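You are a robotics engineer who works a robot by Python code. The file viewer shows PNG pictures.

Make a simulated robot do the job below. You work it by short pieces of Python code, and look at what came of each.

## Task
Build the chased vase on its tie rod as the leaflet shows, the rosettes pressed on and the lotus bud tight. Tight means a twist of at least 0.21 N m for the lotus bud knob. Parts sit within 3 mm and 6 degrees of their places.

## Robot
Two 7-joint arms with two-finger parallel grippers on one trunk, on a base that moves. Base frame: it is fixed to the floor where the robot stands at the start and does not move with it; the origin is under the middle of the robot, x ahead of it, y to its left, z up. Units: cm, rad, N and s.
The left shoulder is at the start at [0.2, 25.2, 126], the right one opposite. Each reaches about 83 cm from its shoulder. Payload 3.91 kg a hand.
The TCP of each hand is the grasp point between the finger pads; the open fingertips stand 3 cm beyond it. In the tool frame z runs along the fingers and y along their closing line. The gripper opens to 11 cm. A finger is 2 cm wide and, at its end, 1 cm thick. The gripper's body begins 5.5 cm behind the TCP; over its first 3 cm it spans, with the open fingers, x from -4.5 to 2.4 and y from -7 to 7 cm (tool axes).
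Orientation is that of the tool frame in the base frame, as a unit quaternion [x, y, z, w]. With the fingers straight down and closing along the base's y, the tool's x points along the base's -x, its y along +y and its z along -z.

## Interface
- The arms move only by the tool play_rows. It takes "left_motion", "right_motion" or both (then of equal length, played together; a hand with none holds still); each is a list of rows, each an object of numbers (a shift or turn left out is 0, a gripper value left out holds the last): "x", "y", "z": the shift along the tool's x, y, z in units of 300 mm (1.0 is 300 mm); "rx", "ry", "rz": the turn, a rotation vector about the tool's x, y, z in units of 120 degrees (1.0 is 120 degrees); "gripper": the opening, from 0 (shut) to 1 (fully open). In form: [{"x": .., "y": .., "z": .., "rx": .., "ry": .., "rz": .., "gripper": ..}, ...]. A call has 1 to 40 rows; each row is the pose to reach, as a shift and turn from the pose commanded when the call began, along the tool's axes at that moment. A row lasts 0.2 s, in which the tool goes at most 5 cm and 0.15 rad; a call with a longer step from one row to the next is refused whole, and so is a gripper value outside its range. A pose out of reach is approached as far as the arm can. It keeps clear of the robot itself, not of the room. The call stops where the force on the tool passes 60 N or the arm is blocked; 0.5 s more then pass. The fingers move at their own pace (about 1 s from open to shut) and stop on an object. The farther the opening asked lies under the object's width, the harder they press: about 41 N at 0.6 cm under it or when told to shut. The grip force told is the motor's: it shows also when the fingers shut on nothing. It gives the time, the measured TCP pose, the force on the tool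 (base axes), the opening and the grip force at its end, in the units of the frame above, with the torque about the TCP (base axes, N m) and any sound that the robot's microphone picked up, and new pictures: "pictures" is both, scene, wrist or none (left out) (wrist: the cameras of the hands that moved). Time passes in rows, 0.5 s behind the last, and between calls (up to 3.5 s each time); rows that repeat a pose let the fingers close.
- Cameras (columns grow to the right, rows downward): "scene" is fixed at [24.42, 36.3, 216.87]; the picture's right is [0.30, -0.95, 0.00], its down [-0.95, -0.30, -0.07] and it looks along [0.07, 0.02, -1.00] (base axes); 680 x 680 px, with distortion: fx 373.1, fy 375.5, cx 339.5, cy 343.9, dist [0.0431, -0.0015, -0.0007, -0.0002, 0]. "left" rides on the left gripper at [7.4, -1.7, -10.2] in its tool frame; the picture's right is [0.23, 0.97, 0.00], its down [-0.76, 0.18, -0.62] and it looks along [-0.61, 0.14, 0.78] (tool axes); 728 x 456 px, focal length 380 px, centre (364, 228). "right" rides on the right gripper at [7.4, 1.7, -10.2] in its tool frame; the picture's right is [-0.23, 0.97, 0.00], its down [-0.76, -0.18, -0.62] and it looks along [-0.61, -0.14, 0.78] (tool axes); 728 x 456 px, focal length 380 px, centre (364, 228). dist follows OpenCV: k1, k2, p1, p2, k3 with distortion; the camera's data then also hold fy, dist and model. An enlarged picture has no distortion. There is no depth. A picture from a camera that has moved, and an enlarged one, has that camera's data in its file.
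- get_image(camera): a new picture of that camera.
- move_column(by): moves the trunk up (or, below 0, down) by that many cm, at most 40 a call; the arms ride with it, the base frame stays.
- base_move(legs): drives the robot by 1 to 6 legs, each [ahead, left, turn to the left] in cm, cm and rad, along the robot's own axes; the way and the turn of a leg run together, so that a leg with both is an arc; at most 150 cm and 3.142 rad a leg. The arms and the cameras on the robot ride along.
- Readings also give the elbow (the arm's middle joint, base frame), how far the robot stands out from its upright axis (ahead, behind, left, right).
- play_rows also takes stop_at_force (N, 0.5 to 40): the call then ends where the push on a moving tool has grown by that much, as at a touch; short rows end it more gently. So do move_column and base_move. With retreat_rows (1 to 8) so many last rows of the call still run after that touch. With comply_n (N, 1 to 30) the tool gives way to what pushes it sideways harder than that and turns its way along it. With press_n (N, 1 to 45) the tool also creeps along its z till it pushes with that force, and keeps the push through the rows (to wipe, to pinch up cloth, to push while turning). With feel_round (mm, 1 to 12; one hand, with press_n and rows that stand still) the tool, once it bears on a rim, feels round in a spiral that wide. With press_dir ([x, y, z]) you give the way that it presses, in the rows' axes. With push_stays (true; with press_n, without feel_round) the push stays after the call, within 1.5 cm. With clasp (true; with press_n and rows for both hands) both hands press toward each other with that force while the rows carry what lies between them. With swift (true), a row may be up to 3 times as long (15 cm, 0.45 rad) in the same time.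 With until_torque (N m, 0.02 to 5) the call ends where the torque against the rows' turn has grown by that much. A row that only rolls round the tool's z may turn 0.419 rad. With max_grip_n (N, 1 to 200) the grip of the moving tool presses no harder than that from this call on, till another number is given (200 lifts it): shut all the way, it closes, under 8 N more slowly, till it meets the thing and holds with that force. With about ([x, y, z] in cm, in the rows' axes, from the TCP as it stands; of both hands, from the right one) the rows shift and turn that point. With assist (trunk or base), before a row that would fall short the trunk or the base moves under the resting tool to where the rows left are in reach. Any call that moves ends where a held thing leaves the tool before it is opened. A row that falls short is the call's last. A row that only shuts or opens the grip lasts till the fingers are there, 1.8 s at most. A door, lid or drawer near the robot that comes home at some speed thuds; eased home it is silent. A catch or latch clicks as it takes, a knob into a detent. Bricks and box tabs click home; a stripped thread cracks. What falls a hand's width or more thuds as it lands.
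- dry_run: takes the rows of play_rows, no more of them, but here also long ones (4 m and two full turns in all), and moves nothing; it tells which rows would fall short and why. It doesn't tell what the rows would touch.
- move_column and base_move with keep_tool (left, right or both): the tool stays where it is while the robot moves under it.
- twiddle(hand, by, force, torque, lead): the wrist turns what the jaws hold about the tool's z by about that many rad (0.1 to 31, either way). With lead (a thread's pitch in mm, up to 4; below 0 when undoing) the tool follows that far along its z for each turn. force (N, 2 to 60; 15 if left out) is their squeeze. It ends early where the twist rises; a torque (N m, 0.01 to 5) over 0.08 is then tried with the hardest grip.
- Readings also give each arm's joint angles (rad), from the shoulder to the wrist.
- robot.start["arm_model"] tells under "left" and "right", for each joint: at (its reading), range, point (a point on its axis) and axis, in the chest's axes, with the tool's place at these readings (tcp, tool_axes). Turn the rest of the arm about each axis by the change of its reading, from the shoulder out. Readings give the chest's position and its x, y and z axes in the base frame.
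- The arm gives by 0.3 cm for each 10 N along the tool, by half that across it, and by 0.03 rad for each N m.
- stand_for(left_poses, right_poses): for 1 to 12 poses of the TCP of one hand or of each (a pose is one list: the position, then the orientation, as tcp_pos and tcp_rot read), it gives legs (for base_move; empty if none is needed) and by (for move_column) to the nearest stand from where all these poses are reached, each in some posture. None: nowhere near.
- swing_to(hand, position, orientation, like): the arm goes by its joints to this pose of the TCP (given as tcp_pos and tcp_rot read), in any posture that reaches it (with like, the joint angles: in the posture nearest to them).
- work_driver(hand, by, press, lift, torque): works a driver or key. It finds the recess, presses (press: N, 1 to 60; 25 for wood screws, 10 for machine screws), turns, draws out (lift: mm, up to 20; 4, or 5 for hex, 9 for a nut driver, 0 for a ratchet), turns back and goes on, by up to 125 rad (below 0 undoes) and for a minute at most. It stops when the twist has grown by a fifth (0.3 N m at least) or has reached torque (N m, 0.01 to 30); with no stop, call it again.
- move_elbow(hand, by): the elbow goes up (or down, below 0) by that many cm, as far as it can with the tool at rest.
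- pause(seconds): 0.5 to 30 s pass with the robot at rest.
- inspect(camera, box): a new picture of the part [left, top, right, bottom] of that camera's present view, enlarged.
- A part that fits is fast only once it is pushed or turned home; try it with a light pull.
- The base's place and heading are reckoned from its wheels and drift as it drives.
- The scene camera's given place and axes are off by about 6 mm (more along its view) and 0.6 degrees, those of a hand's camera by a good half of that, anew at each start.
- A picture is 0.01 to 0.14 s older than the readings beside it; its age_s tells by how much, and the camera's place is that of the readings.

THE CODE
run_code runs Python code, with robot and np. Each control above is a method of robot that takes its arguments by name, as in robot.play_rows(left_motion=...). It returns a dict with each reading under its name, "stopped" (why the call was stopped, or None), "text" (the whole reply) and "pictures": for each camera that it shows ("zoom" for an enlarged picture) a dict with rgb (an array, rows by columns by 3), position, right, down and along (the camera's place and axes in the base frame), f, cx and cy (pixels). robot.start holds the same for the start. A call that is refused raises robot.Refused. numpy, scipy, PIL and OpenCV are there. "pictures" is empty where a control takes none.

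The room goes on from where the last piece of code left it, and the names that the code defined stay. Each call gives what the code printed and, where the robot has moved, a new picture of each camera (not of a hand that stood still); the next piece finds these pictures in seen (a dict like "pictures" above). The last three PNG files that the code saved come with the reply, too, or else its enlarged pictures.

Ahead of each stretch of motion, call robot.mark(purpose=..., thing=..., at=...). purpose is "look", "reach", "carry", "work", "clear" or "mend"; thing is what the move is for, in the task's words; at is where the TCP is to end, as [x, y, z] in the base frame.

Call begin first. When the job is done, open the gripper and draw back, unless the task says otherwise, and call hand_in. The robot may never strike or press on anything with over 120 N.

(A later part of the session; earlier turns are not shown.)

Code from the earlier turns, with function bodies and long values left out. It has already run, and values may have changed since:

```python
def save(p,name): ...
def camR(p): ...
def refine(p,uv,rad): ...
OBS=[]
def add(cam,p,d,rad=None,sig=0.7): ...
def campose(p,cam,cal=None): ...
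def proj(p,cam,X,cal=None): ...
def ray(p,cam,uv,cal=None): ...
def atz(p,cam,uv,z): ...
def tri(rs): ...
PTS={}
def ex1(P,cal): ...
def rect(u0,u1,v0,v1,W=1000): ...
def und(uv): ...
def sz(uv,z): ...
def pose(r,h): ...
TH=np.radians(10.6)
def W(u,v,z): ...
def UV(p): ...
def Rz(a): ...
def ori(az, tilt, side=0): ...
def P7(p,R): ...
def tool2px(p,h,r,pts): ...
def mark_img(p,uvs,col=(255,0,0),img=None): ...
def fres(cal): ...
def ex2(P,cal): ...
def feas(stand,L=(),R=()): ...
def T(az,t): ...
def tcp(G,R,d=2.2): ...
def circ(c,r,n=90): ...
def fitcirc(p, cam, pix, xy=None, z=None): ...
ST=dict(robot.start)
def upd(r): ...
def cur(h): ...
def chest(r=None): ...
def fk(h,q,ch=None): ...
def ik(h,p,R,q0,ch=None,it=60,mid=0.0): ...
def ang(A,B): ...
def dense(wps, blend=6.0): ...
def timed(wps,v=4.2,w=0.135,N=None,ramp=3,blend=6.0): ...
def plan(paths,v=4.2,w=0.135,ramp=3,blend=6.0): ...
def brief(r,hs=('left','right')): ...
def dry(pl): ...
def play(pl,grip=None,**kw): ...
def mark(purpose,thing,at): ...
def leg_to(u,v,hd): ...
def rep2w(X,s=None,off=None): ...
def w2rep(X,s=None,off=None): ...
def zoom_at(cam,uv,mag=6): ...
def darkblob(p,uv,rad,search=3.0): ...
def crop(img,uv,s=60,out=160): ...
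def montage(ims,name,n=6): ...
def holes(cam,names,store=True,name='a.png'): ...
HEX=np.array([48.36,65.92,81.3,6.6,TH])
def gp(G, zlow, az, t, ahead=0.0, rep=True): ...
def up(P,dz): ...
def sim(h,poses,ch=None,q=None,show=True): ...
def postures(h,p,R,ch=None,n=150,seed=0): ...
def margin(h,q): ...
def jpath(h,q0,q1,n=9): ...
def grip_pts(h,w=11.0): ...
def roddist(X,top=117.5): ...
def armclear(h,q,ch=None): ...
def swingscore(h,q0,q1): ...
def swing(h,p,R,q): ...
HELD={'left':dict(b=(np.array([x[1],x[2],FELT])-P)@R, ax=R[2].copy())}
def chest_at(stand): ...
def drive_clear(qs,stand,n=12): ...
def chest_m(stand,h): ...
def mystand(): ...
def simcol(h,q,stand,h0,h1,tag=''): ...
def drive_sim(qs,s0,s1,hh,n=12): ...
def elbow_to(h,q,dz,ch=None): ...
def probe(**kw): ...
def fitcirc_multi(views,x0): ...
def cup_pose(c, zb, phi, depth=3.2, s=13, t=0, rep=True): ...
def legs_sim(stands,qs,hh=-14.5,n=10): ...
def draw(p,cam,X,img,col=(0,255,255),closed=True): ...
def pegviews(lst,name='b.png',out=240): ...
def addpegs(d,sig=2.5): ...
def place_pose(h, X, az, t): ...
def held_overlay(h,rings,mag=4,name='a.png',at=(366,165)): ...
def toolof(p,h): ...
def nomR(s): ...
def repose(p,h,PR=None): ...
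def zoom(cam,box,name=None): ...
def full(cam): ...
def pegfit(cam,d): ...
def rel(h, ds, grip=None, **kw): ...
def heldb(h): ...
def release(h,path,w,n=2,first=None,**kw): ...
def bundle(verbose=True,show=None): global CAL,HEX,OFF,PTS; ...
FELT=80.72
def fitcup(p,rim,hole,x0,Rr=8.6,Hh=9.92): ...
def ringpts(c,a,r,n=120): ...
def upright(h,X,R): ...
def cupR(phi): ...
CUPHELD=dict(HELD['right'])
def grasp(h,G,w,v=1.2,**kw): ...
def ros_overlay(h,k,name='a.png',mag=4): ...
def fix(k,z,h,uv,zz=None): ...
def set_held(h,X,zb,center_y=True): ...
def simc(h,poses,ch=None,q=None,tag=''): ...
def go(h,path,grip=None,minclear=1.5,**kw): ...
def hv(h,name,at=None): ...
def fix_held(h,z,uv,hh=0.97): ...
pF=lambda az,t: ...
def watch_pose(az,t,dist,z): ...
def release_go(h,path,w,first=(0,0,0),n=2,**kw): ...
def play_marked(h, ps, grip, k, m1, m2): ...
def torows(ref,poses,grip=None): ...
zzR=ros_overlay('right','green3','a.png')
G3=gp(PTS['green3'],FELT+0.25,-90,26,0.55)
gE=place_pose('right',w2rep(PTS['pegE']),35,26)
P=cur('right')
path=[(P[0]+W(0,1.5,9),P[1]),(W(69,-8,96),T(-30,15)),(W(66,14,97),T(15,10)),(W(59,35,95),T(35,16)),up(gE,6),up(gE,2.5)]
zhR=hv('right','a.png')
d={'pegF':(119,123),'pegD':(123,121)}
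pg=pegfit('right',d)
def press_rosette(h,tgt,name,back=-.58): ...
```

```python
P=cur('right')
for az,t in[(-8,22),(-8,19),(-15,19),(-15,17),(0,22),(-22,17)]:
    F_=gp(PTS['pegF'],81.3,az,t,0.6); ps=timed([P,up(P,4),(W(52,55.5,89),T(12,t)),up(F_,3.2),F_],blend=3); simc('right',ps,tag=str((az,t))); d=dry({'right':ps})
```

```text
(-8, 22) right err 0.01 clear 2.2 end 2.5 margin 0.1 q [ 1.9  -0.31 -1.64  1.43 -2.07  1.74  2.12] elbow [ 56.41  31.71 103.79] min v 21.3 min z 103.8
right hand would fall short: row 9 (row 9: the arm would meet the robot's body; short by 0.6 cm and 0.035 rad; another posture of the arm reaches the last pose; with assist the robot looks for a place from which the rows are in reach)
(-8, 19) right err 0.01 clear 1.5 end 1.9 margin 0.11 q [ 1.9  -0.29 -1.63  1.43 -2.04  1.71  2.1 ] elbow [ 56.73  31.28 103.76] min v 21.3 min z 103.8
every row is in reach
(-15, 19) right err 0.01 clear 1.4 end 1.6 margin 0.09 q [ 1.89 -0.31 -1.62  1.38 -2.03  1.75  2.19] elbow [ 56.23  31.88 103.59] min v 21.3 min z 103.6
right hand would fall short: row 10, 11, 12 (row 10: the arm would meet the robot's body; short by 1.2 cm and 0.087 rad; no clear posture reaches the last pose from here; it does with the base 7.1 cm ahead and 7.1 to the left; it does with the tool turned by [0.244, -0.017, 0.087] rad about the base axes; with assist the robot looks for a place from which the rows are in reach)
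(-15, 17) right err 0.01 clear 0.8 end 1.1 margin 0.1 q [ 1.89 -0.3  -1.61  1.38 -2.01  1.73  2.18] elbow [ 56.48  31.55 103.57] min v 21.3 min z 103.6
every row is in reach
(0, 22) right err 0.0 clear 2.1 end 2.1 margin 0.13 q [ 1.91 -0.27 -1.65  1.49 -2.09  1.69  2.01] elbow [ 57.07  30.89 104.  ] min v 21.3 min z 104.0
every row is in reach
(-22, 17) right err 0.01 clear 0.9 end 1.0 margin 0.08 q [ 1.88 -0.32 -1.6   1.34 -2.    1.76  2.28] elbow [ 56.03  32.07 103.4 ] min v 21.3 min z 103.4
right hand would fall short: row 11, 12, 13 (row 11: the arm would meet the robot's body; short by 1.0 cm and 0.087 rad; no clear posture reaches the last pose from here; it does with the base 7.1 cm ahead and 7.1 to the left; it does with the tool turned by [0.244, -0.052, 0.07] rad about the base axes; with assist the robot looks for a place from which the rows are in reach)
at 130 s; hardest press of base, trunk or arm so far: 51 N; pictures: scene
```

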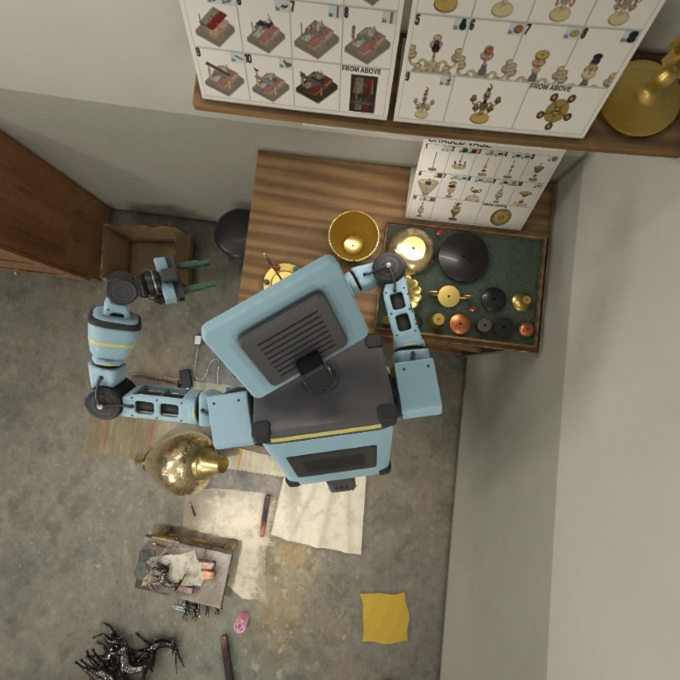

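```python
for az in(45,65,85,100):
    Ht=gp(HEX,117.6,az,45); back=Rz(np.radians(az)+TH)@[-1,0,0]
    ps=timed([P,up(P,6),(W(62,36,100),T(az,35)),(Ht[0]+back*10,Ht[1]),(Ht[0],Ht[1],0),gp(HEX,82.3,az,45)]); simc('right',ps,tag=str(az)); d=dry({'right':ps})
HELD['cup']=CUPHELD
for phi in(230,260,290):
    Ht=upright('cup',w2rep(np.r_[HEX[:2],117.3]),cupR(phi)); o=Rz(np.radians(phi)+TH)@[1,0,0]
    ps=timed([P,up(P,6),(W(66,32,104),cupR(200)),(Ht[0]+W(6,-12,0),Ht[1]),(Ht[0],Ht[1],0),up(Ht,-27)]); simc('right',ps,tag='cup%d'%phi); d=dry({'right':ps})
```

```text
45 right err 0.01 clear 1.8 end 1.8 margin 0.15 q [ 2.01  0.11 -1.85  1.96 -2.58  1.25  1.58] elbow [ 62.72  19.16 106.09] min v 0.6 min z 105.3
right hand would fall short: row 12, 13, 14, 15, 16 (row 12: the arm would meet the robot's body; short by 4.1 cm and 0.035 rad; another posture of the arm reaches the last pose; with assist the robot looks for a place from which the rows are in reach)
65 right err 0.01 clear 1.8 end 1.8 margin 0.19 q [ 1.93  0.26 -1.76  1.97 -2.51  0.97  1.12] elbow [ 63.15  14.13 103.84] min v -2.7 min z 103.8
right hand would fall short: row 12, 13, 14, 15 (row 12: the arm would meet the robot's body; short by 2.2 cm and 0.017 rad; another posture of the arm reaches the last pose; with assist the robot looks for a place from which the rows are in reach)
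85 right err 0.01 clear 1.8 end 1.8 margin 0.25 q [ 1.9   0.34 -1.71  1.88 -2.16  0.71  0.52] elbow [ 63.15  11.52 103.35] min v -3.9 min z 103.3
every row is in reach
100 right err 0.01 clear 1.8 end 1.8 margin 0.28 q [ 1.89  0.35 -1.67  1.76 -1.72  0.66 -0.1 ] elbow [ 63.07  11.31 102.97] min v -3.4 min z 103.0
every row is in reach
cup230 right err 0.01 clear 1.3 end 1.3 margin 0.16 q [ 2.38  0.15 -1.57  1.96 -1.59  1.41 -0.36] elbow [ 61.85  17.76 119.23] min v 0.7 min z 105.3
right hand would fall short: row 18, 19, 20, 21, 22, 23, 24, 25, 26, 27, 28, 29, 30 (row 18: the arm would meet the robot's body; short by 0.9 cm and 0.017 rad; another posture of the arm reaches the last pose; with assist the robot looks for a place from which the rows are in reach)
cup260 right err 0.01 clear 1.3 end 1.3 margin 0.16 q [ 2.25  0.3  -1.49  1.93 -1.54  1.38 -1.07] elbow [ 63.32  12.89 115.24] min v 0.1 min z 105.3
right hand would fall short: row 22, 23, 24, 25 (row 22: the arm would meet the robot's body; short by 4.0 cm and 0.0 rad; another posture of the arm reaches the last pose; with assist the robot looks for a place from which the rows are in reach)
cup290 right err 0.01 clear 1.3 end 1.3 margin 0.06 q [ 2.15  0.31 -1.4   1.71 -1.43  1.45 -1.83] elbow [ 63.68  12.76 112.2 ] min v -0.2 min z 105.3
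every row is in reach
at 130 s; hardest press of base, trunk or arm so far: 51 N; pictures: scene
```

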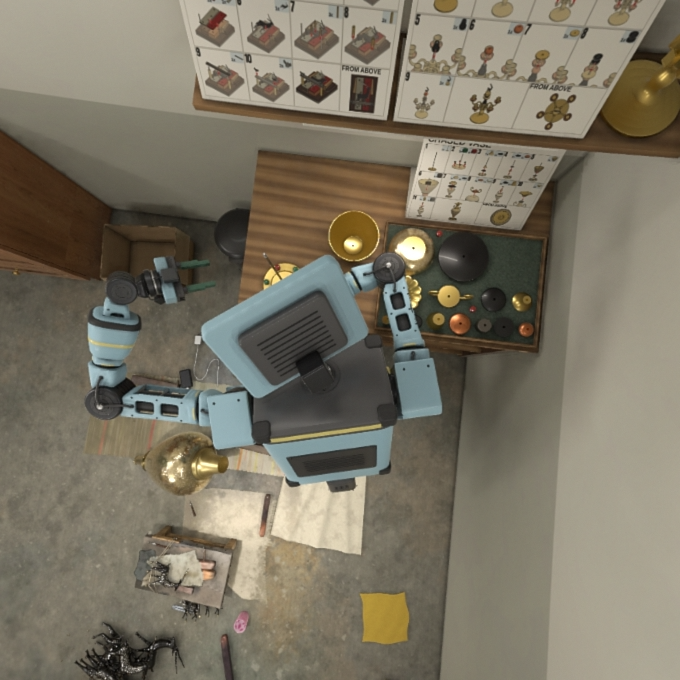

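```python
G=gp(PTS['red1'],FELT+0.3,6,20,0.7); P=cur('right')
path=[up(P,6),(W(59,35,96),T(30,16)),(W(74,9,95),T(10,16)),up(G,8),up(G,3)]
ps=release_go('right',path,3.2,first=(0,0,-0.2))
mark('reach','red rosette',G[0]); r=play({'right':ps},{'right':3.15})
zzR=ros_overlay('right','red1','a.png')
```

```text
right err 0.01 clear 3.7 end 45.6 margin 0.21 q [ 1.93  1.23 -1.5   1.63 -1.82  1.19  0.59] elbow [ 51.41 -14.22 107.74] min v -15.4 min z 104.8
every row is in reach
t 134.3 stopped: None
  right uvz [84.01  3.   87.43] F [0.0, -0.3, 0.2] M [0.02, -0.02, -0.02] w 3.17 g 0.1 elbow [ 51.57 -14.37 107.63] q [1.943, 1.225, -1.506, 1.634, -1.82, 1.201, 0.597]
  > right joints allow a turn about the tool's z of: [2.443, -3.491]
  > hardest press of base, trunk or arm so far: 51 N
  > stops so far: 1
at 134 s; hardest press of base, trunk or arm so far: 51 N; pictures: scene, right, a.png
```

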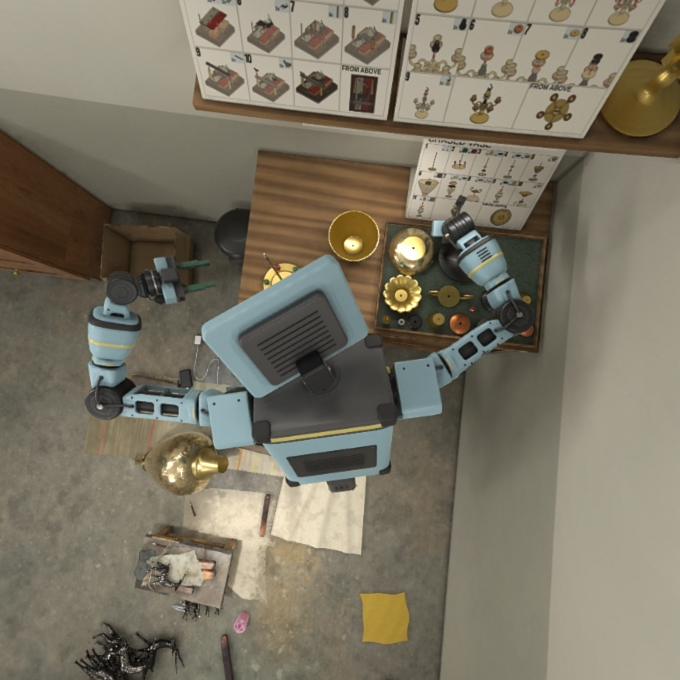

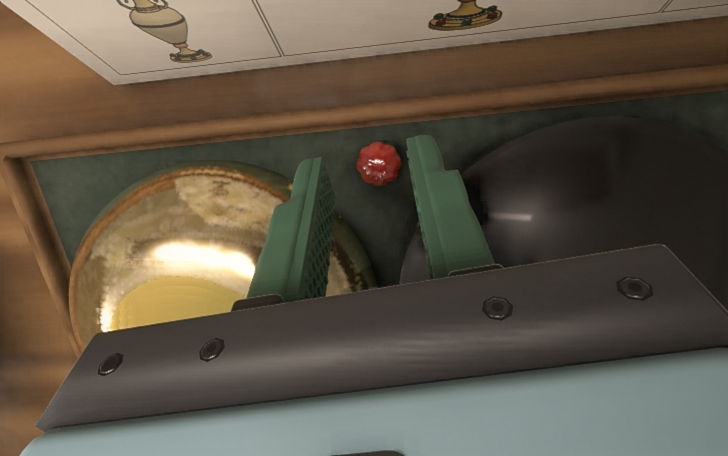

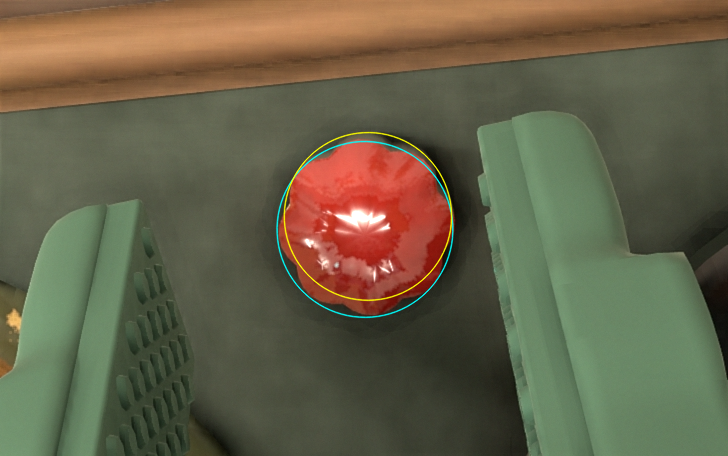

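```python
G=gp(PTS['red1'],FELT+0.25,6,20,0.65); mark('reach','red rosette',G[0]); r=grasp('right',G,3.15)
set_held('right',w2rep(PTS['red1']),FELT); zhR=hv('right','a.png')
gF=place_pose('right',w2rep(PTS['pegF']),-5,20); P=cur('right')
path=[up(P,11),(W(70,14,97),T(15,12)),(W(58,35,95),T(25,16)),(W(51,52,90),T(12,20),4),(up(gF,3.2)[0],gF[1],3),up(gF,2)]
assert ST['right_gripper_width']>1.8
mark('carry','red rosette',gF[0]); r=go('right',path)
zhR=hv('right','a.png'); zF=zoom('right',[164,0,564,250],'b.png')
```

```text
t 136.1 stopped: None
  right uvz [84.    2.84 84.25] F [-0.6, 0.2, 0.0] M [0.03, 0.01, 0.02] w 1.99 g 41.0 elbow [ 51.8  -14.26 106.63] q [1.88, 1.215, -1.52, 1.613, -1.85, 1.127, 0.606]
  > right joints allow a turn about the tool's z of: [2.443, -3.491]
  > hardest press of base, trunk or arm so far: 51 N
  > stops so far: 1
  off [0.03 0.02 0.12] 0.11
held [-0.54  0.    3.56] [ 0.34  0.   -0.94] low corner 81.09
 right err 0.01 clear 1.7 end 1.9 margin 0.11 q [ 2.01 -0.29 -1.63  1.46 -1.95  1.7   2.08] elbow [ 57.22  31.31 106.82] min v -14.8 min z 106.8
every row is in reach
t 141.6 stopped: None
  right uvz [53.42 59.74 87.27] F [0.0, 0.6, 0.5] M [0.02, 0.02, 0.0] w 1.99 g 40.4 elbow [ 57.24  30.93 105.87] q [1.967, -0.283, -1.599, 1.471, -1.997, 1.735, 2.068]
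  > right joints allow a turn about the tool's z of: [1.047, -0.175]
  > hardest press of base, trunk or arm so far: 51 N
  > stops so far: 1
at 142 s; hardest press of base, trunk or arm so far: 51 N; pictures: scene, right, a.png, b.png
```

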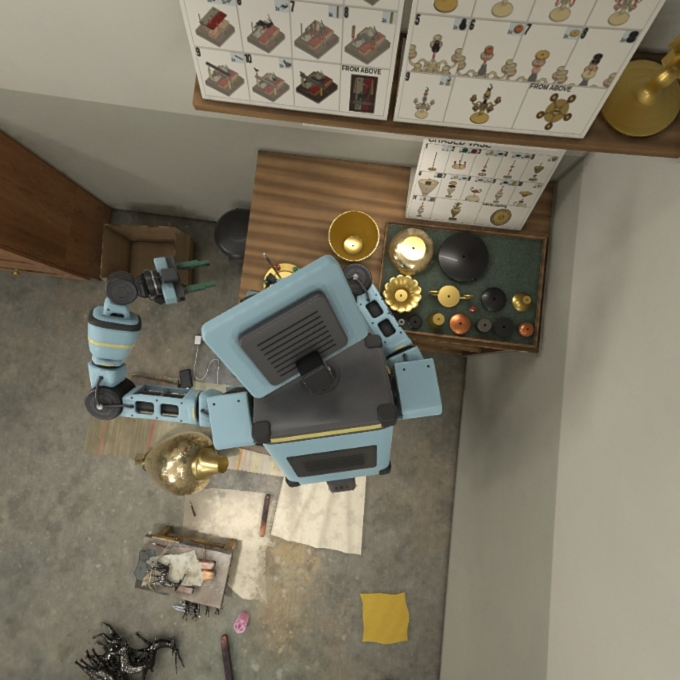

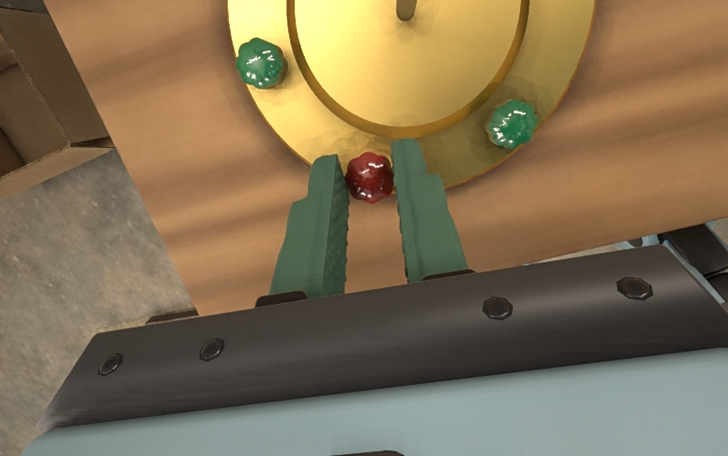

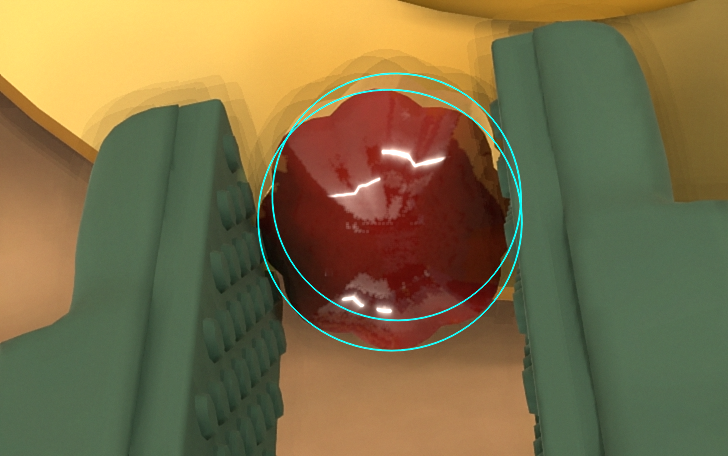

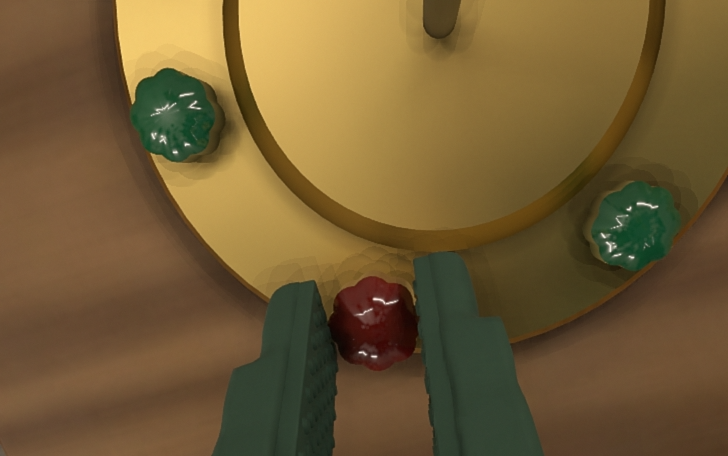

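```python
ds=[atz(zF,'right',uv,PTS[k][2]+0.32)-w2rep(PTS[k]) for k,uv in(('pegA',(173,115)),('pegE',(639,225)))]; print(np.array(ds))
sh=np.mean(ds,0)*[1,1,0]; assert np.linalg.norm(sh)<0.2
tg=w2rep(PTS['pegF'])+sh*0.7; e=tg-heldb('right'); P,R=cur('right')
d=robot.dry_run(right_motion=torows((P,R),[(P+e*[1,1,.5],R),(P+e,R),(P+e-[0,0,1.35],R)])); print(d['text']); assert 'every row' in d['text']
r=press_rosette('right',tg,'red',back=-.62); z=hv('right','a.png')
```

```text
[[0.05 0.16 0.32]
 [0.1  0.21 0.32]]
every row is in reach
to peg [-0.01  0.14 -1.96]
t 144.8 stopped: None
  right uvz [53.28 59.72 84.58] F [-3.0, 1.6, -1.5] M [0.06, 0.04, 0.05] w 1.99 g 41.1 elbow [ 56.86  30.98 103.6 ] q [1.908, -0.286, -1.623, 1.449, -2.056, 1.714, 2.056]
  > right joints allow a turn about the tool's z of: [1.047, -0.349]
  > heard: snap
  > hardest press of base, trunk or arm so far: 51 N
  > stops so far: 1
mean [-2.22, 2.57, -1.71] rosette - peg top [-0.14 -0.16 -0.73]
at 145 s; hardest press of base, trunk or arm so far: 51 N; pictures: scene, right, a.png
```

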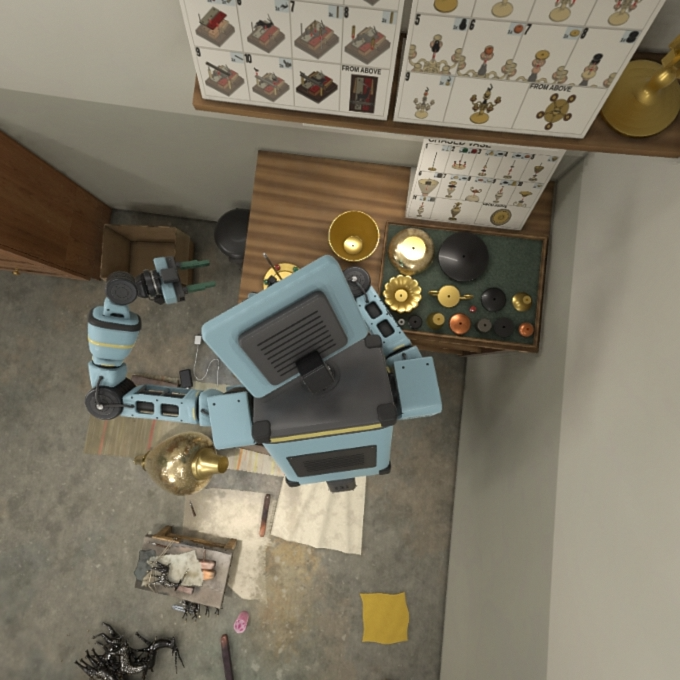

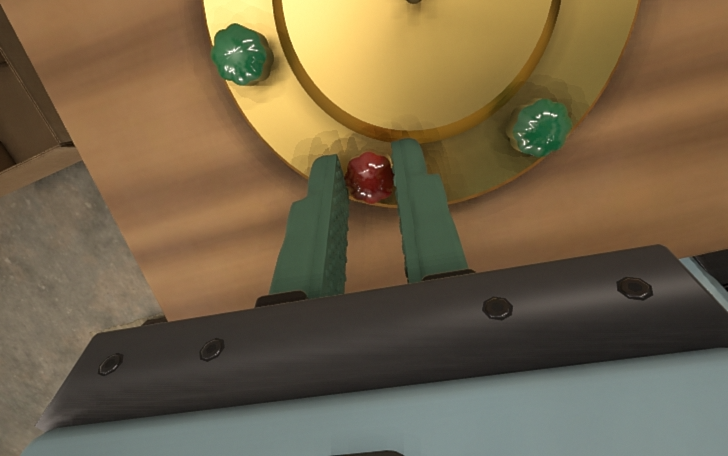

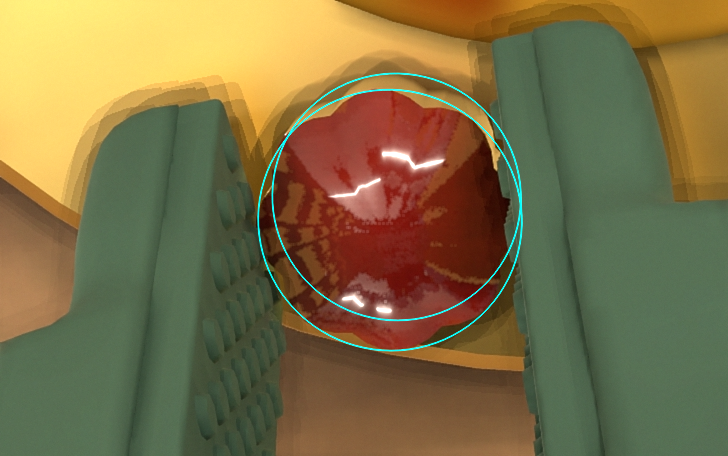

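```python
G=gp(PTS['red3'],FELT+0.3,5,20,0.65); P=cur('right')
path=[(P[0]+W(-0.3,-0.3,3.6),P[1],2),(W(51,52,90),T(12,20),4),(W(58,35,95),T(25,16)),(W(65,8,96),T(12,10)),up(G,9),up(G,3)]
ps=release_go('right',path,2.9,first=(0,0,-0.08))
gD=gp(PTS['pegD'],81.3,90,20,.65)
d=dry({'right':timed([P]+path+[(G[0],G[1],0),up(G,11),(W(66,12,97),T(35,10)),(W(61,36,95),T(80,18)),up(gD,6),gD])})
mark('reach','red rosette',G[0]); r=play({'right':ps},{'right':[2.9]*8+[3.3]*(len(ps)-8)})
zzR=ros_overlay('right','red3','a.png')
```

```text
right err 0.0 clear 1.9 end 45.6 margin 0.11 q [ 1.94  2.16 -1.65  2.27 -1.75  1.02  0.32] elbow [ 22.57 -20.76 111.96] min v -21.7 min z 103.6
every row is in reach
every row is in reach
t 150.6 stopped: None
  right uvz [ 57.5  -12.    87.31] F [0.0, -0.1, 0.5] M [0.0, -0.01, -0.03] w 3.26 g 0.1 elbow [ 21.52 -20.5  109.94] q [2.054, 2.18, -1.719, 2.286, -1.789, 1.082, 0.316]
  > right joints allow a turn about the tool's z of: [2.793, -3.316]
  > hardest press of base, trunk or arm so far: 51 N
  > stops so far: 1
at 151 s; hardest press of base, trunk or arm so far: 51 N; pictures: scene, right, a.png
```

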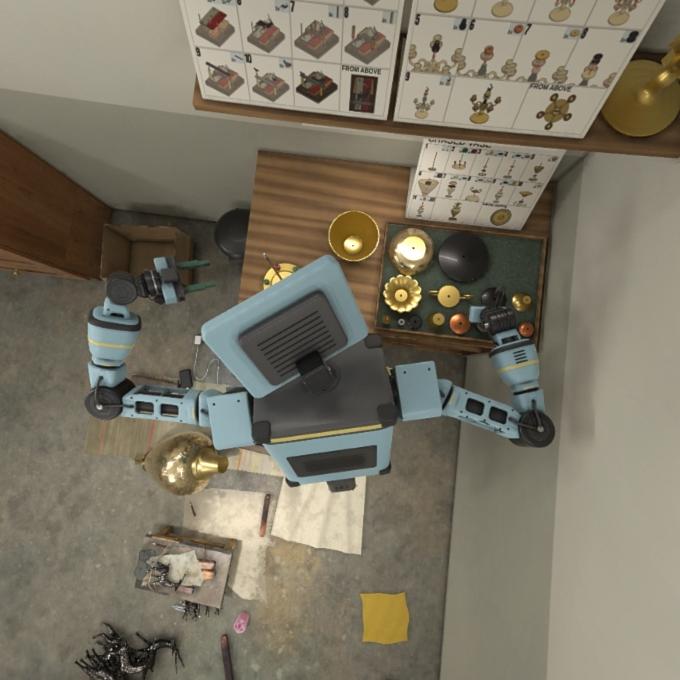

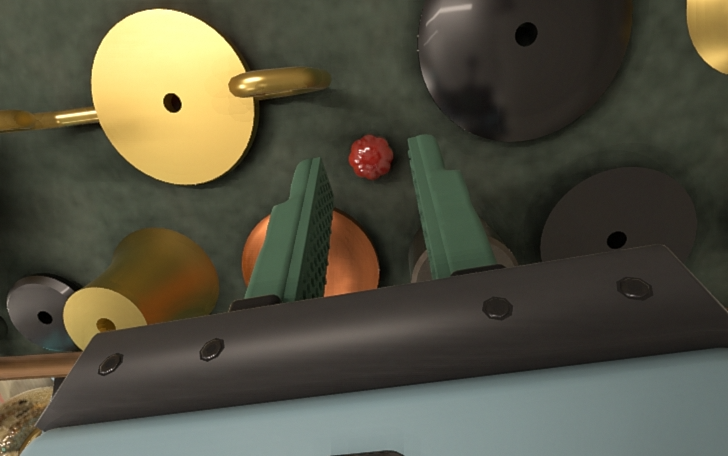

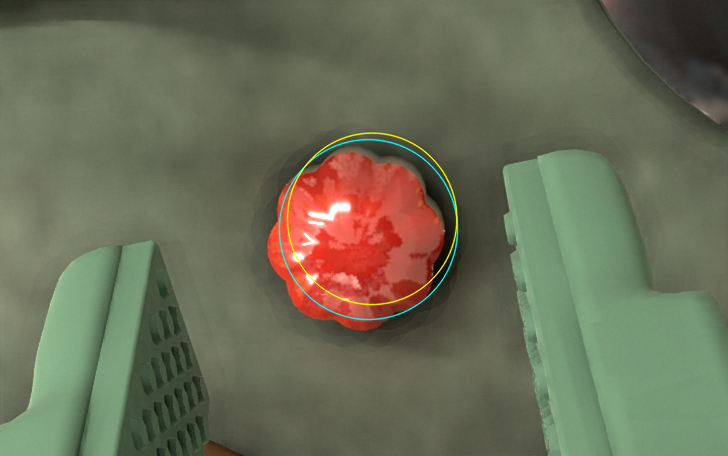

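```python
fix('red3',zzR,'right',(356,241)); holes('right',['handles','bdome','small'],name='c.png'); zhandR=zoom('right',[0,0,364,228])
G=gp(PTS['red3'],FELT+0.2,5,20,0.65); mark('reach','red rosette',G[0]); r=grasp('right',G,3.3)
set_held('right',w2rep(PTS['red3']),FELT); assert ST['right_gripper_width']>1.8
gD=place_pose('right',w2rep(PTS['pegD']),88,20); P=cur('right')
path=[up(P,11),(W(66,12,97),T(35,10)),(W(61,36,95),T(80,18)),up(gD,6),up(gD,2.2)]
mark('carry','red rosette',gD[0]); r=go('right',path)
zhR=hv('right','a.png'); zF=zoom('right',[164,0,564,250],'b.png')
```

```text
red3 [ 58.34 -12.35  81.69]
t 152.4 stopped: None
  right uvz [ 57.97 -11.9   84.15] F [1.3, -0.2, -0.4] M [-0.05, 0.01, 0.02] w 2.0 g 40.5 elbow [ 22.79 -21.17 109.8 ] q [2.04, 2.136, -1.817, 2.253, -1.852, 0.998, 0.349]
  > right joints allow a turn about the tool's z of: [2.793, -3.491]
  > hardest press of base, trunk or arm so far: 51 N
  > stops so far: 1
  off [0.08 0.02 0.07] 0.34
held [-0.56  0.    3.45] [ 0.34 -0.   -0.94] low corner 80.99
 right err 0.01 clear 2.3 end 2.3 margin 0.16 q [ 1.91  0.32 -1.51  1.87 -1.82  1.29  0.26] elbow [ 63.33  12.11 104.04] min v -21.9 min z 104.0
every row is in reach
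t 157.1 stopped: None
  right uvz [59.63 49.12 87.42] F [0.1, -0.4, 0.4] M [-0.04, -0.01, 0.01] w 2.0 g 41.1 elbow [ 63.2   12.04 104.03] q [1.915, 0.326, -1.515, 1.871, -1.817, 1.281, 0.26]
  > right joints allow a turn about the tool's z of: [3.142, -3.316]
  > hardest press of base, trunk or arm so far: 51 N
  > stops so far: 1
at 157 s; hardest press of base, trunk or arm so far: 51 N; pictures: scene, right, c.png, a.png, b.png
```

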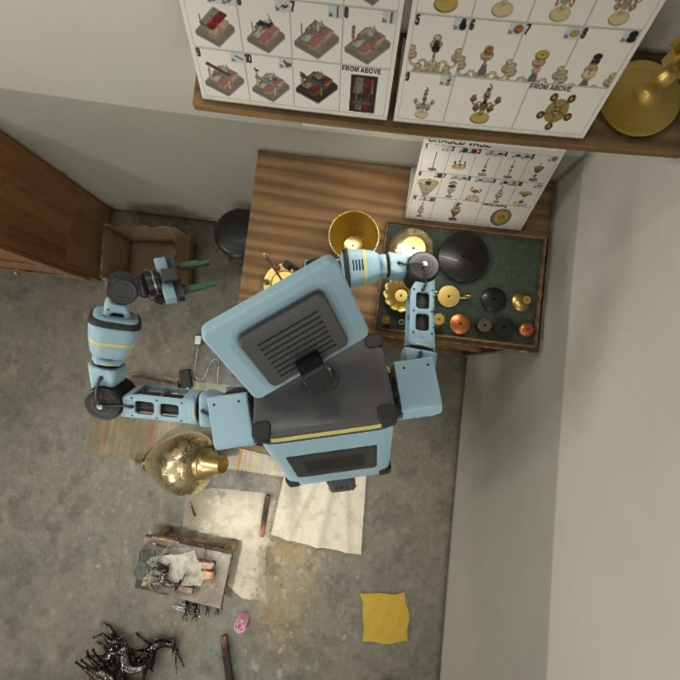

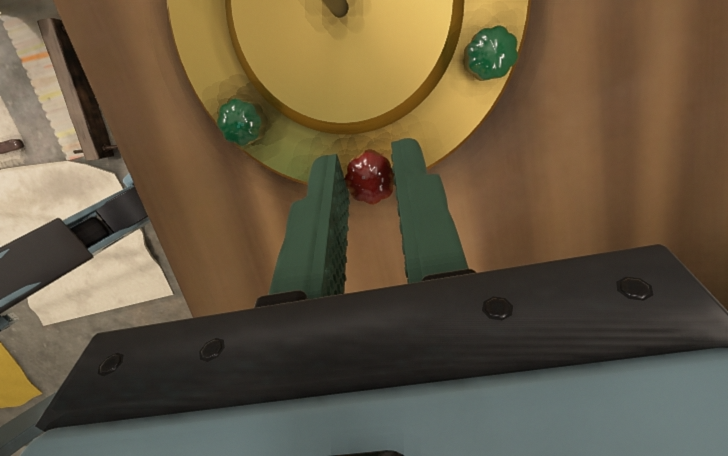

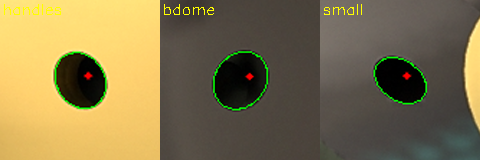

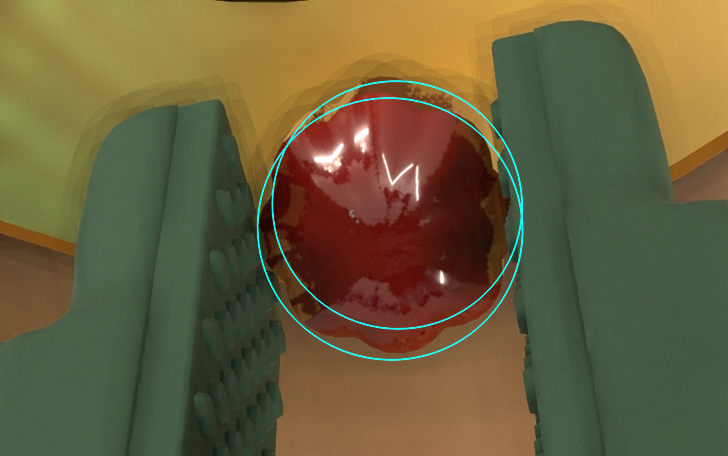

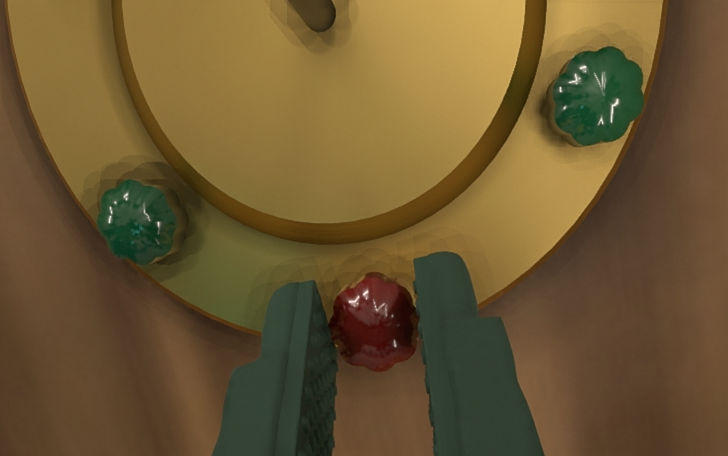

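```python
fix_held('right',zhR,(389,223))
ds=[atz(zF,'right',uv,PTS[k][2]+0.32)-w2rep(PTS[k]) for k,uv in(('pegE',(136,222)),('pegC',(598,95)))]; print(np.array(ds))
sh=np.mean(ds,0)*[1,1,0]; assert np.linalg.norm(sh)<0.25
r=press_rosette('right',w2rep(PTS['pegD'])+sh*0.6,'red',back=-.62); z=hv('right','a.png')
```

```text
right held [-0.5   0.01  3.47]
[[-0.03  0.07  0.32]
 [ 0.    0.12  0.32]]
to peg [ 0.14  0.1  -2.21]
t 160.4 stopped: None
  right uvz [59.73 49.36 84.6 ] F [-1.1, -4.2, 1.3] M [0.03, -0.04, 0.01] w 1.99 g 41.1 elbow [ 62.98  12.02 102.82] q [1.869, 0.319, -1.545, 1.843, -1.866, 1.248, 0.243]
  > right joints allow a turn about the tool's z of: [3.316, -3.316]
  > heard: snap
  > hardest press of base, trunk or arm so far: 51 N
  > stops so far: 1
mean [-1.12, -2.81, 1.03] rosette - peg top [-0.04  0.13 -0.62]
at 160 s; hardest press of base, trunk or arm so far: 51 N; pictures: scene, right, a.png
```

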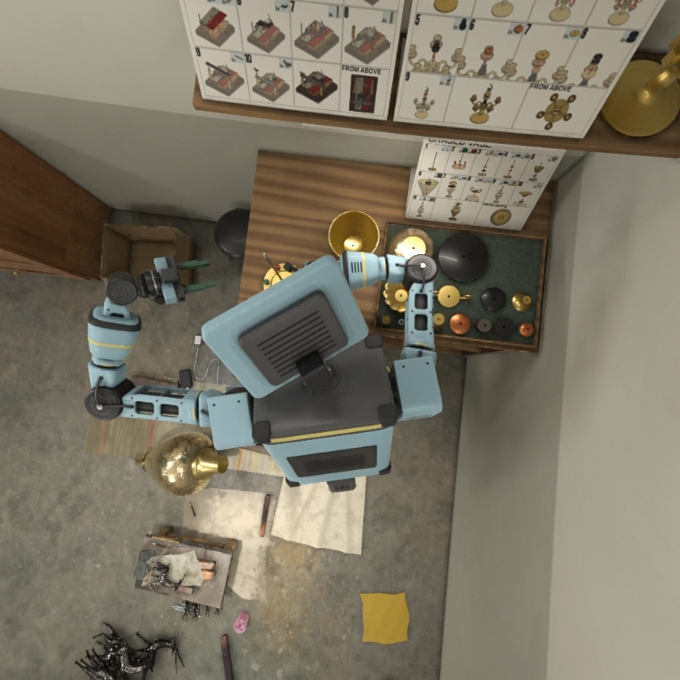

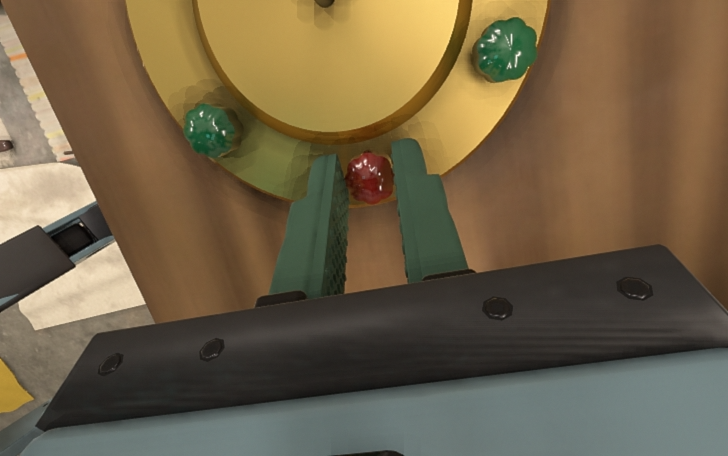

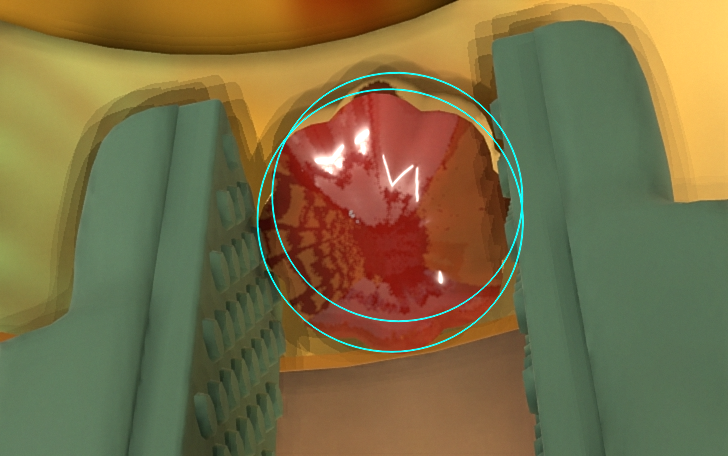

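```python
r=rel('right',[[0,0,z] for z in(.1,.18,.18,.18)]); print(r.get('right_mean force'))
st=mystand(); CHT=[(0.0,-1.5,126.2,6.85),(-14.7,5.67,111.3,29.55)]
for hh in(0,):
    q=np.array(ST['right_joint angles']); q=simcol('right',q,st,-14.7,hh); ch=chest_m(st,hh); P=fk('right',q,ch)[:2]
    ql=np.array(ST['left_joint angles'])
    for h_ in np.linspace(-14.7,hh,8): ql,e,a=ik('left',*cur('left'),ql,chest_m(st,h_))
    print('left kept',ql,e,UV(fk('left',ql,ch)[2][3]))
    def g2(nm,wps):
        global P,q
        q=simc('right',timed([P]+wps),ch,q,'  '+nm); P=wps[-1]
    AZ=80
    for k,az,t,zl in[('bdome',15,45,80.8),('foot',-25,45,83),('ball',-55,45,81.2),('dish',-47,42,81.2)]:
        G=gp(PTS[k],zl,az,t); g2(k,[(W(66,10,97),T(30,35)),up(G,8),G]); H=gp(HEX,117.6,AZ,t)
        g2('top',[up(G,10),(W(66,15,110),T(40,t)),(H[0]+W(-1.5,-8,0),H[1]),H]); g2('down',[up(H,-35)]); g2('out',[(P[0]+W(-2,-9,8),P[1])])
    q5,P5=q,P
    for azp,azr,dirn in[(170,215,1),(170,250,1),(130,300,1),(-150,-140,1),(-170,-110,1)]:
        q,P=q5,P5; print(azp,azr)
        G=gp(PTS['weight'],83.2,azp,-40); mids=[(W(64,10,100),T(80+(azp-80)*f,30-70*f)) for f in(.33,.66)]
        g2('weight',mids+[up(G,8),G]); H=gp(HEX,120,azr,-40); g2('top',[up(G,10),(W(66,15,110),T((azp+azr)/2,-40)),(H[0]+W(-1.5,-8,0),H[1]),H]); g2('down',[up(H,-26)])
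```

```text
t 161.3 stopped: None
  right uvz [59.73 49.36 84.6 ] F [-2.9, 0.0, -4.7] M [0.02, -0.1, 0.0] w 1.99 g 41.2 elbow [ 62.98  12.02 102.82] q [1.869, 0.321, -1.545, 1.845, -1.866, 1.248, 0.244]
  > right joints allow a turn about the tool's z of: [3.316, -3.316]
  > hardest press of base, trunk or arm so far: 51 N
  > stops so far: 1
[-2.34, -0.84, -4.22]
 right col err 0.0 clear 2.4 elbow [ 56.63  12.07 121.5 ] v [12. 12. 12. 12. 12. 12. 12. 12.] [ 1.56  0.27 -1.64  1.57 -1.71  1.12  0.03]
left kept [ 1.69  1.3  -1.69  1.73  2.73 -0.98 -1.44] 0.0017810353250056977 [ 14.4   91.54 125.65]
  bdome right err 0.01 clear 3.1 end 51.8 margin 0.0 q [ 1.65  1.6  -2.57  1.54 -1.8  -0.26  0.2 ] elbow [ 32.56 -22.56 123.42] min v -23.6 min z 121.2
  top right err 0.01 clear 5.5 end 5.5 margin 0.03 q [ 1.39  0.14 -0.96  1.68 -2.01  1.38  0.18] elbow [ 55.45  15.54 117.79] min v -23.6 min z 113.4
  down right err 0.01 clear 1.8 end 1.8 margin 0.55 q [ 0.88  0.17 -1.23  1.34 -2.28  0.74 -0.14] elbow [ 47.17  12.87 102.5 ] min v 12.1 min z 102.5
  out right err 0.01 clear 2.3 end 9.3 margin 0.56 q [ 0.87  0.47 -1.15  1.84 -2.28  0.93  0.01] elbow [ 48.12   2.91 104.23] min v 2.9 min z 102.5
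  foot right err 1.63 clear 10.1 end 51.8 margin 0.0 q [ 1.92  1.76 -2.57  1.58 -2.86  0.39  1.63] elbow [ 28.13 -23.39 122.45] min v -23.7 min z 104.3
  top right err 1.2 clear 5.5 end 5.5 margin 0.0 q [ 1.85  0.3  -1.53  1.68 -1.64  0.89  0.32] elbow [ 56.59  11.09 131.14] min v -23.9 min z 126.0
  down right err 0.01 clear 1.8 end 1.8 margin 0.58 q [ 1.28  0.18 -1.84  1.34 -2.18  0.4   0.34] elbow [ 53.61  14.11 111.96] min v 11.0 min z 112.0
  out right err 0.01 clear 2.3 end 9.3 margin 0.58 q [ 1.37  0.52 -1.78  1.84 -2.28  0.56  0.47] elbow [ 54.88   3.33 115.94] min v 3.3 min z 112.1
  ball right err 1.74 clear 10.1 end 51.8 margin 0.0 q [ 1.77  1.75 -2.55  1.75 -2.86  0.85  2.13] elbow [ 27.85 -23.49 123.14] min v -23.9 min z 115.9
  top right err 1.59 clear 5.5 end 5.5 margin 0.0 q [ 1.96  0.29 -1.67  1.68 -1.54  0.76  0.32] elbow [ 55.88  11.   134.53] min v -23.8 min z 127.4
  down right err 0.01 clear 1.8 end 1.8 margin 0.55 q [ 1.36  0.15 -1.97  1.34 -2.21  0.32  0.5 ] elbow [ 54.37  15.17 114.17] min v 11.0 min z 114.2
  out right err 0.01 clear 2.3 end 9.3 margin 0.54 q [ 1.47  0.49 -1.9   1.84 -2.33  0.49  0.6 ] elbow [ 55.72   4.21 118.41] min v 4.2 min z 114.3
  dish right err 2.28 clear 10.1 end 51.8 margin 0.0 q [ 1.81  1.77 -2.57  1.94 -2.86  0.93  2.03] elbow [ 27.49 -23.51 122.86] min v -23.8 min z 118.3
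  top right err 2.1 clear 5.5 end 5.5 margin 0.0 q [ 2.08  0.25 -1.8   1.64 -1.38  0.71  0.27] elbow [ 54.72  12.11 137.9 ] min v -23.6 min z 129.8
  down right err 0.01 clear 1.3 end 1.3 margin 0.44 q [ 1.48  0.08 -2.13  1.33 -2.15  0.27  0.61] elbow [ 54.89  17.5  117.29] min v 12.1 min z 117.3
  out right err 0.01 clear 1.8 end 9.2 margin 0.45 q [ 1.61  0.43 -2.04  1.83 -2.3   0.45  0.71] elbow [ 56.64   6.39 121.98] min v 6.4 min z 117.5
170 215
  weight right err 0.01 clear 9.8 end 51.8 margin 0.0 q [ 2.32  2.51 -2.56  2.08 -2.61  0.73 -2.66] elbow [ 10.03 -15.62 108.65] min v -23.2 min z 122.6
  top right err 0.01 clear 4.7 end 6.0 margin 0.0 q [ 2.34  0.01 -1.91  1.64 -1.64  1.   -1.77] elbow [ 49.32  18.84 145.17] min v -22.8 min z 133.5
  down right err 0.01 clear 0.9 end 1.0 margin 0.24 q [ 1.9  -0.16 -2.25  1.61 -2.26  0.86 -1.26] elbow [ 52.79  25.06 130.89] min v 19.0 min z 130.9
170 250
  weight right err 0.01 clear 9.8 end 51.8 margin 0.0 q [ 2.32  2.51 -2.56  2.08 -2.61  0.73 -2.66] elbow [ 10.03 -15.62 108.65] min v -23.2 min z 122.6
  top right err 0.01 clear 6.0 end 6.0 margin 0.0 q [ 2.29  0.17 -1.95  1.64 -1.3   0.66 -2.65] elbow [ 51.52  13.88 143.81] min v -22.7 min z 134.1
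  down right err 0.01 clear 0.9 end 0.9 margin 0.32 q [ 1.86  0.04 -2.24  1.6  -2.23  0.4  -1.96] elbow [ 55.44  18.98 129.75] min v 14.0 min z 129.7
130 300
  weight right err 1.13 clear 9.9 end 51.8 margin 0.0 q [ 1.75  1.6  -2.56  2.13 -2.86  1.2  -0.86] elbow [ 32.73 -22.52 123.48] min v -23.5 min z 122.6
  top right err 17.77 clear 9.9 end 9.9 margin 0.0 q [-0.79  2.56  0.86  1.95 -2.84 -0.46 -1.83] elbow [ 51.09  -0.26 142.25] min v -22.8 min z 142.3
  down right err 20.62 clear 8.6 end 11.7 margin 0.0 q [-1.15  2.56  0.78  1.97 -2.84 -0.17 -2.23] elbow [ 55.16   0.65 132.45] min v -0.2 min z 132.5
-150 -140
  weight right err 0.01 clear 9.9 end 51.8 margin 0.07 q [ 2.04  2.18 -2.5   1.8  -1.3   0.46  2.18] elbow [ 15.63 -21.84 117.67] min v -23.8 min z 122.0
  top right err 26.37 clear 5.0 end 6.0 margin 0.0 q [ 2.66 -0.15 -2.28  1.66  1.93 -0.54  1.2 ] elbow [ 41.13  21.72 151.68] min v -23.3 min z 151.7
  down right err 0.01 clear 0.9 end 1.0 margin 0.0 q [ 2.14 -0.39 -2.55  1.62  0.85 -0.51  2.23] elbow [ 47.37  30.36 136.85] min v 22.0 min z 136.9
-170 -110
  weight right err 0.01 clear 9.9 end 51.8 margin 0.0 q [ 2.28  2.47 -2.49  1.96 -2.05  0.63  2.91] elbow [ 10.39 -16.69 110.01] min v -23.8 min z 122.0
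  top right err 14.74 clear 6.0 end 6.0 margin 0.0 q [ 2.62 -0.06 -2.39  1.64 -0.34  0.32  3.  ] elbow [ 43.32  18.94 151.26] min v -20.9 min z 139.0
  down right err 0.01 clear 0.9 end 1.0 margin 0.0 q [ 2.08 -0.2  -2.56  1.6   0.2  -0.19  2.24] elbow [ 51.34  25.33 135.87] min v 19.1 min z 135.9
at 161 s; hardest press of base, trunk or arm so far: 51 N; pictures: scene
```

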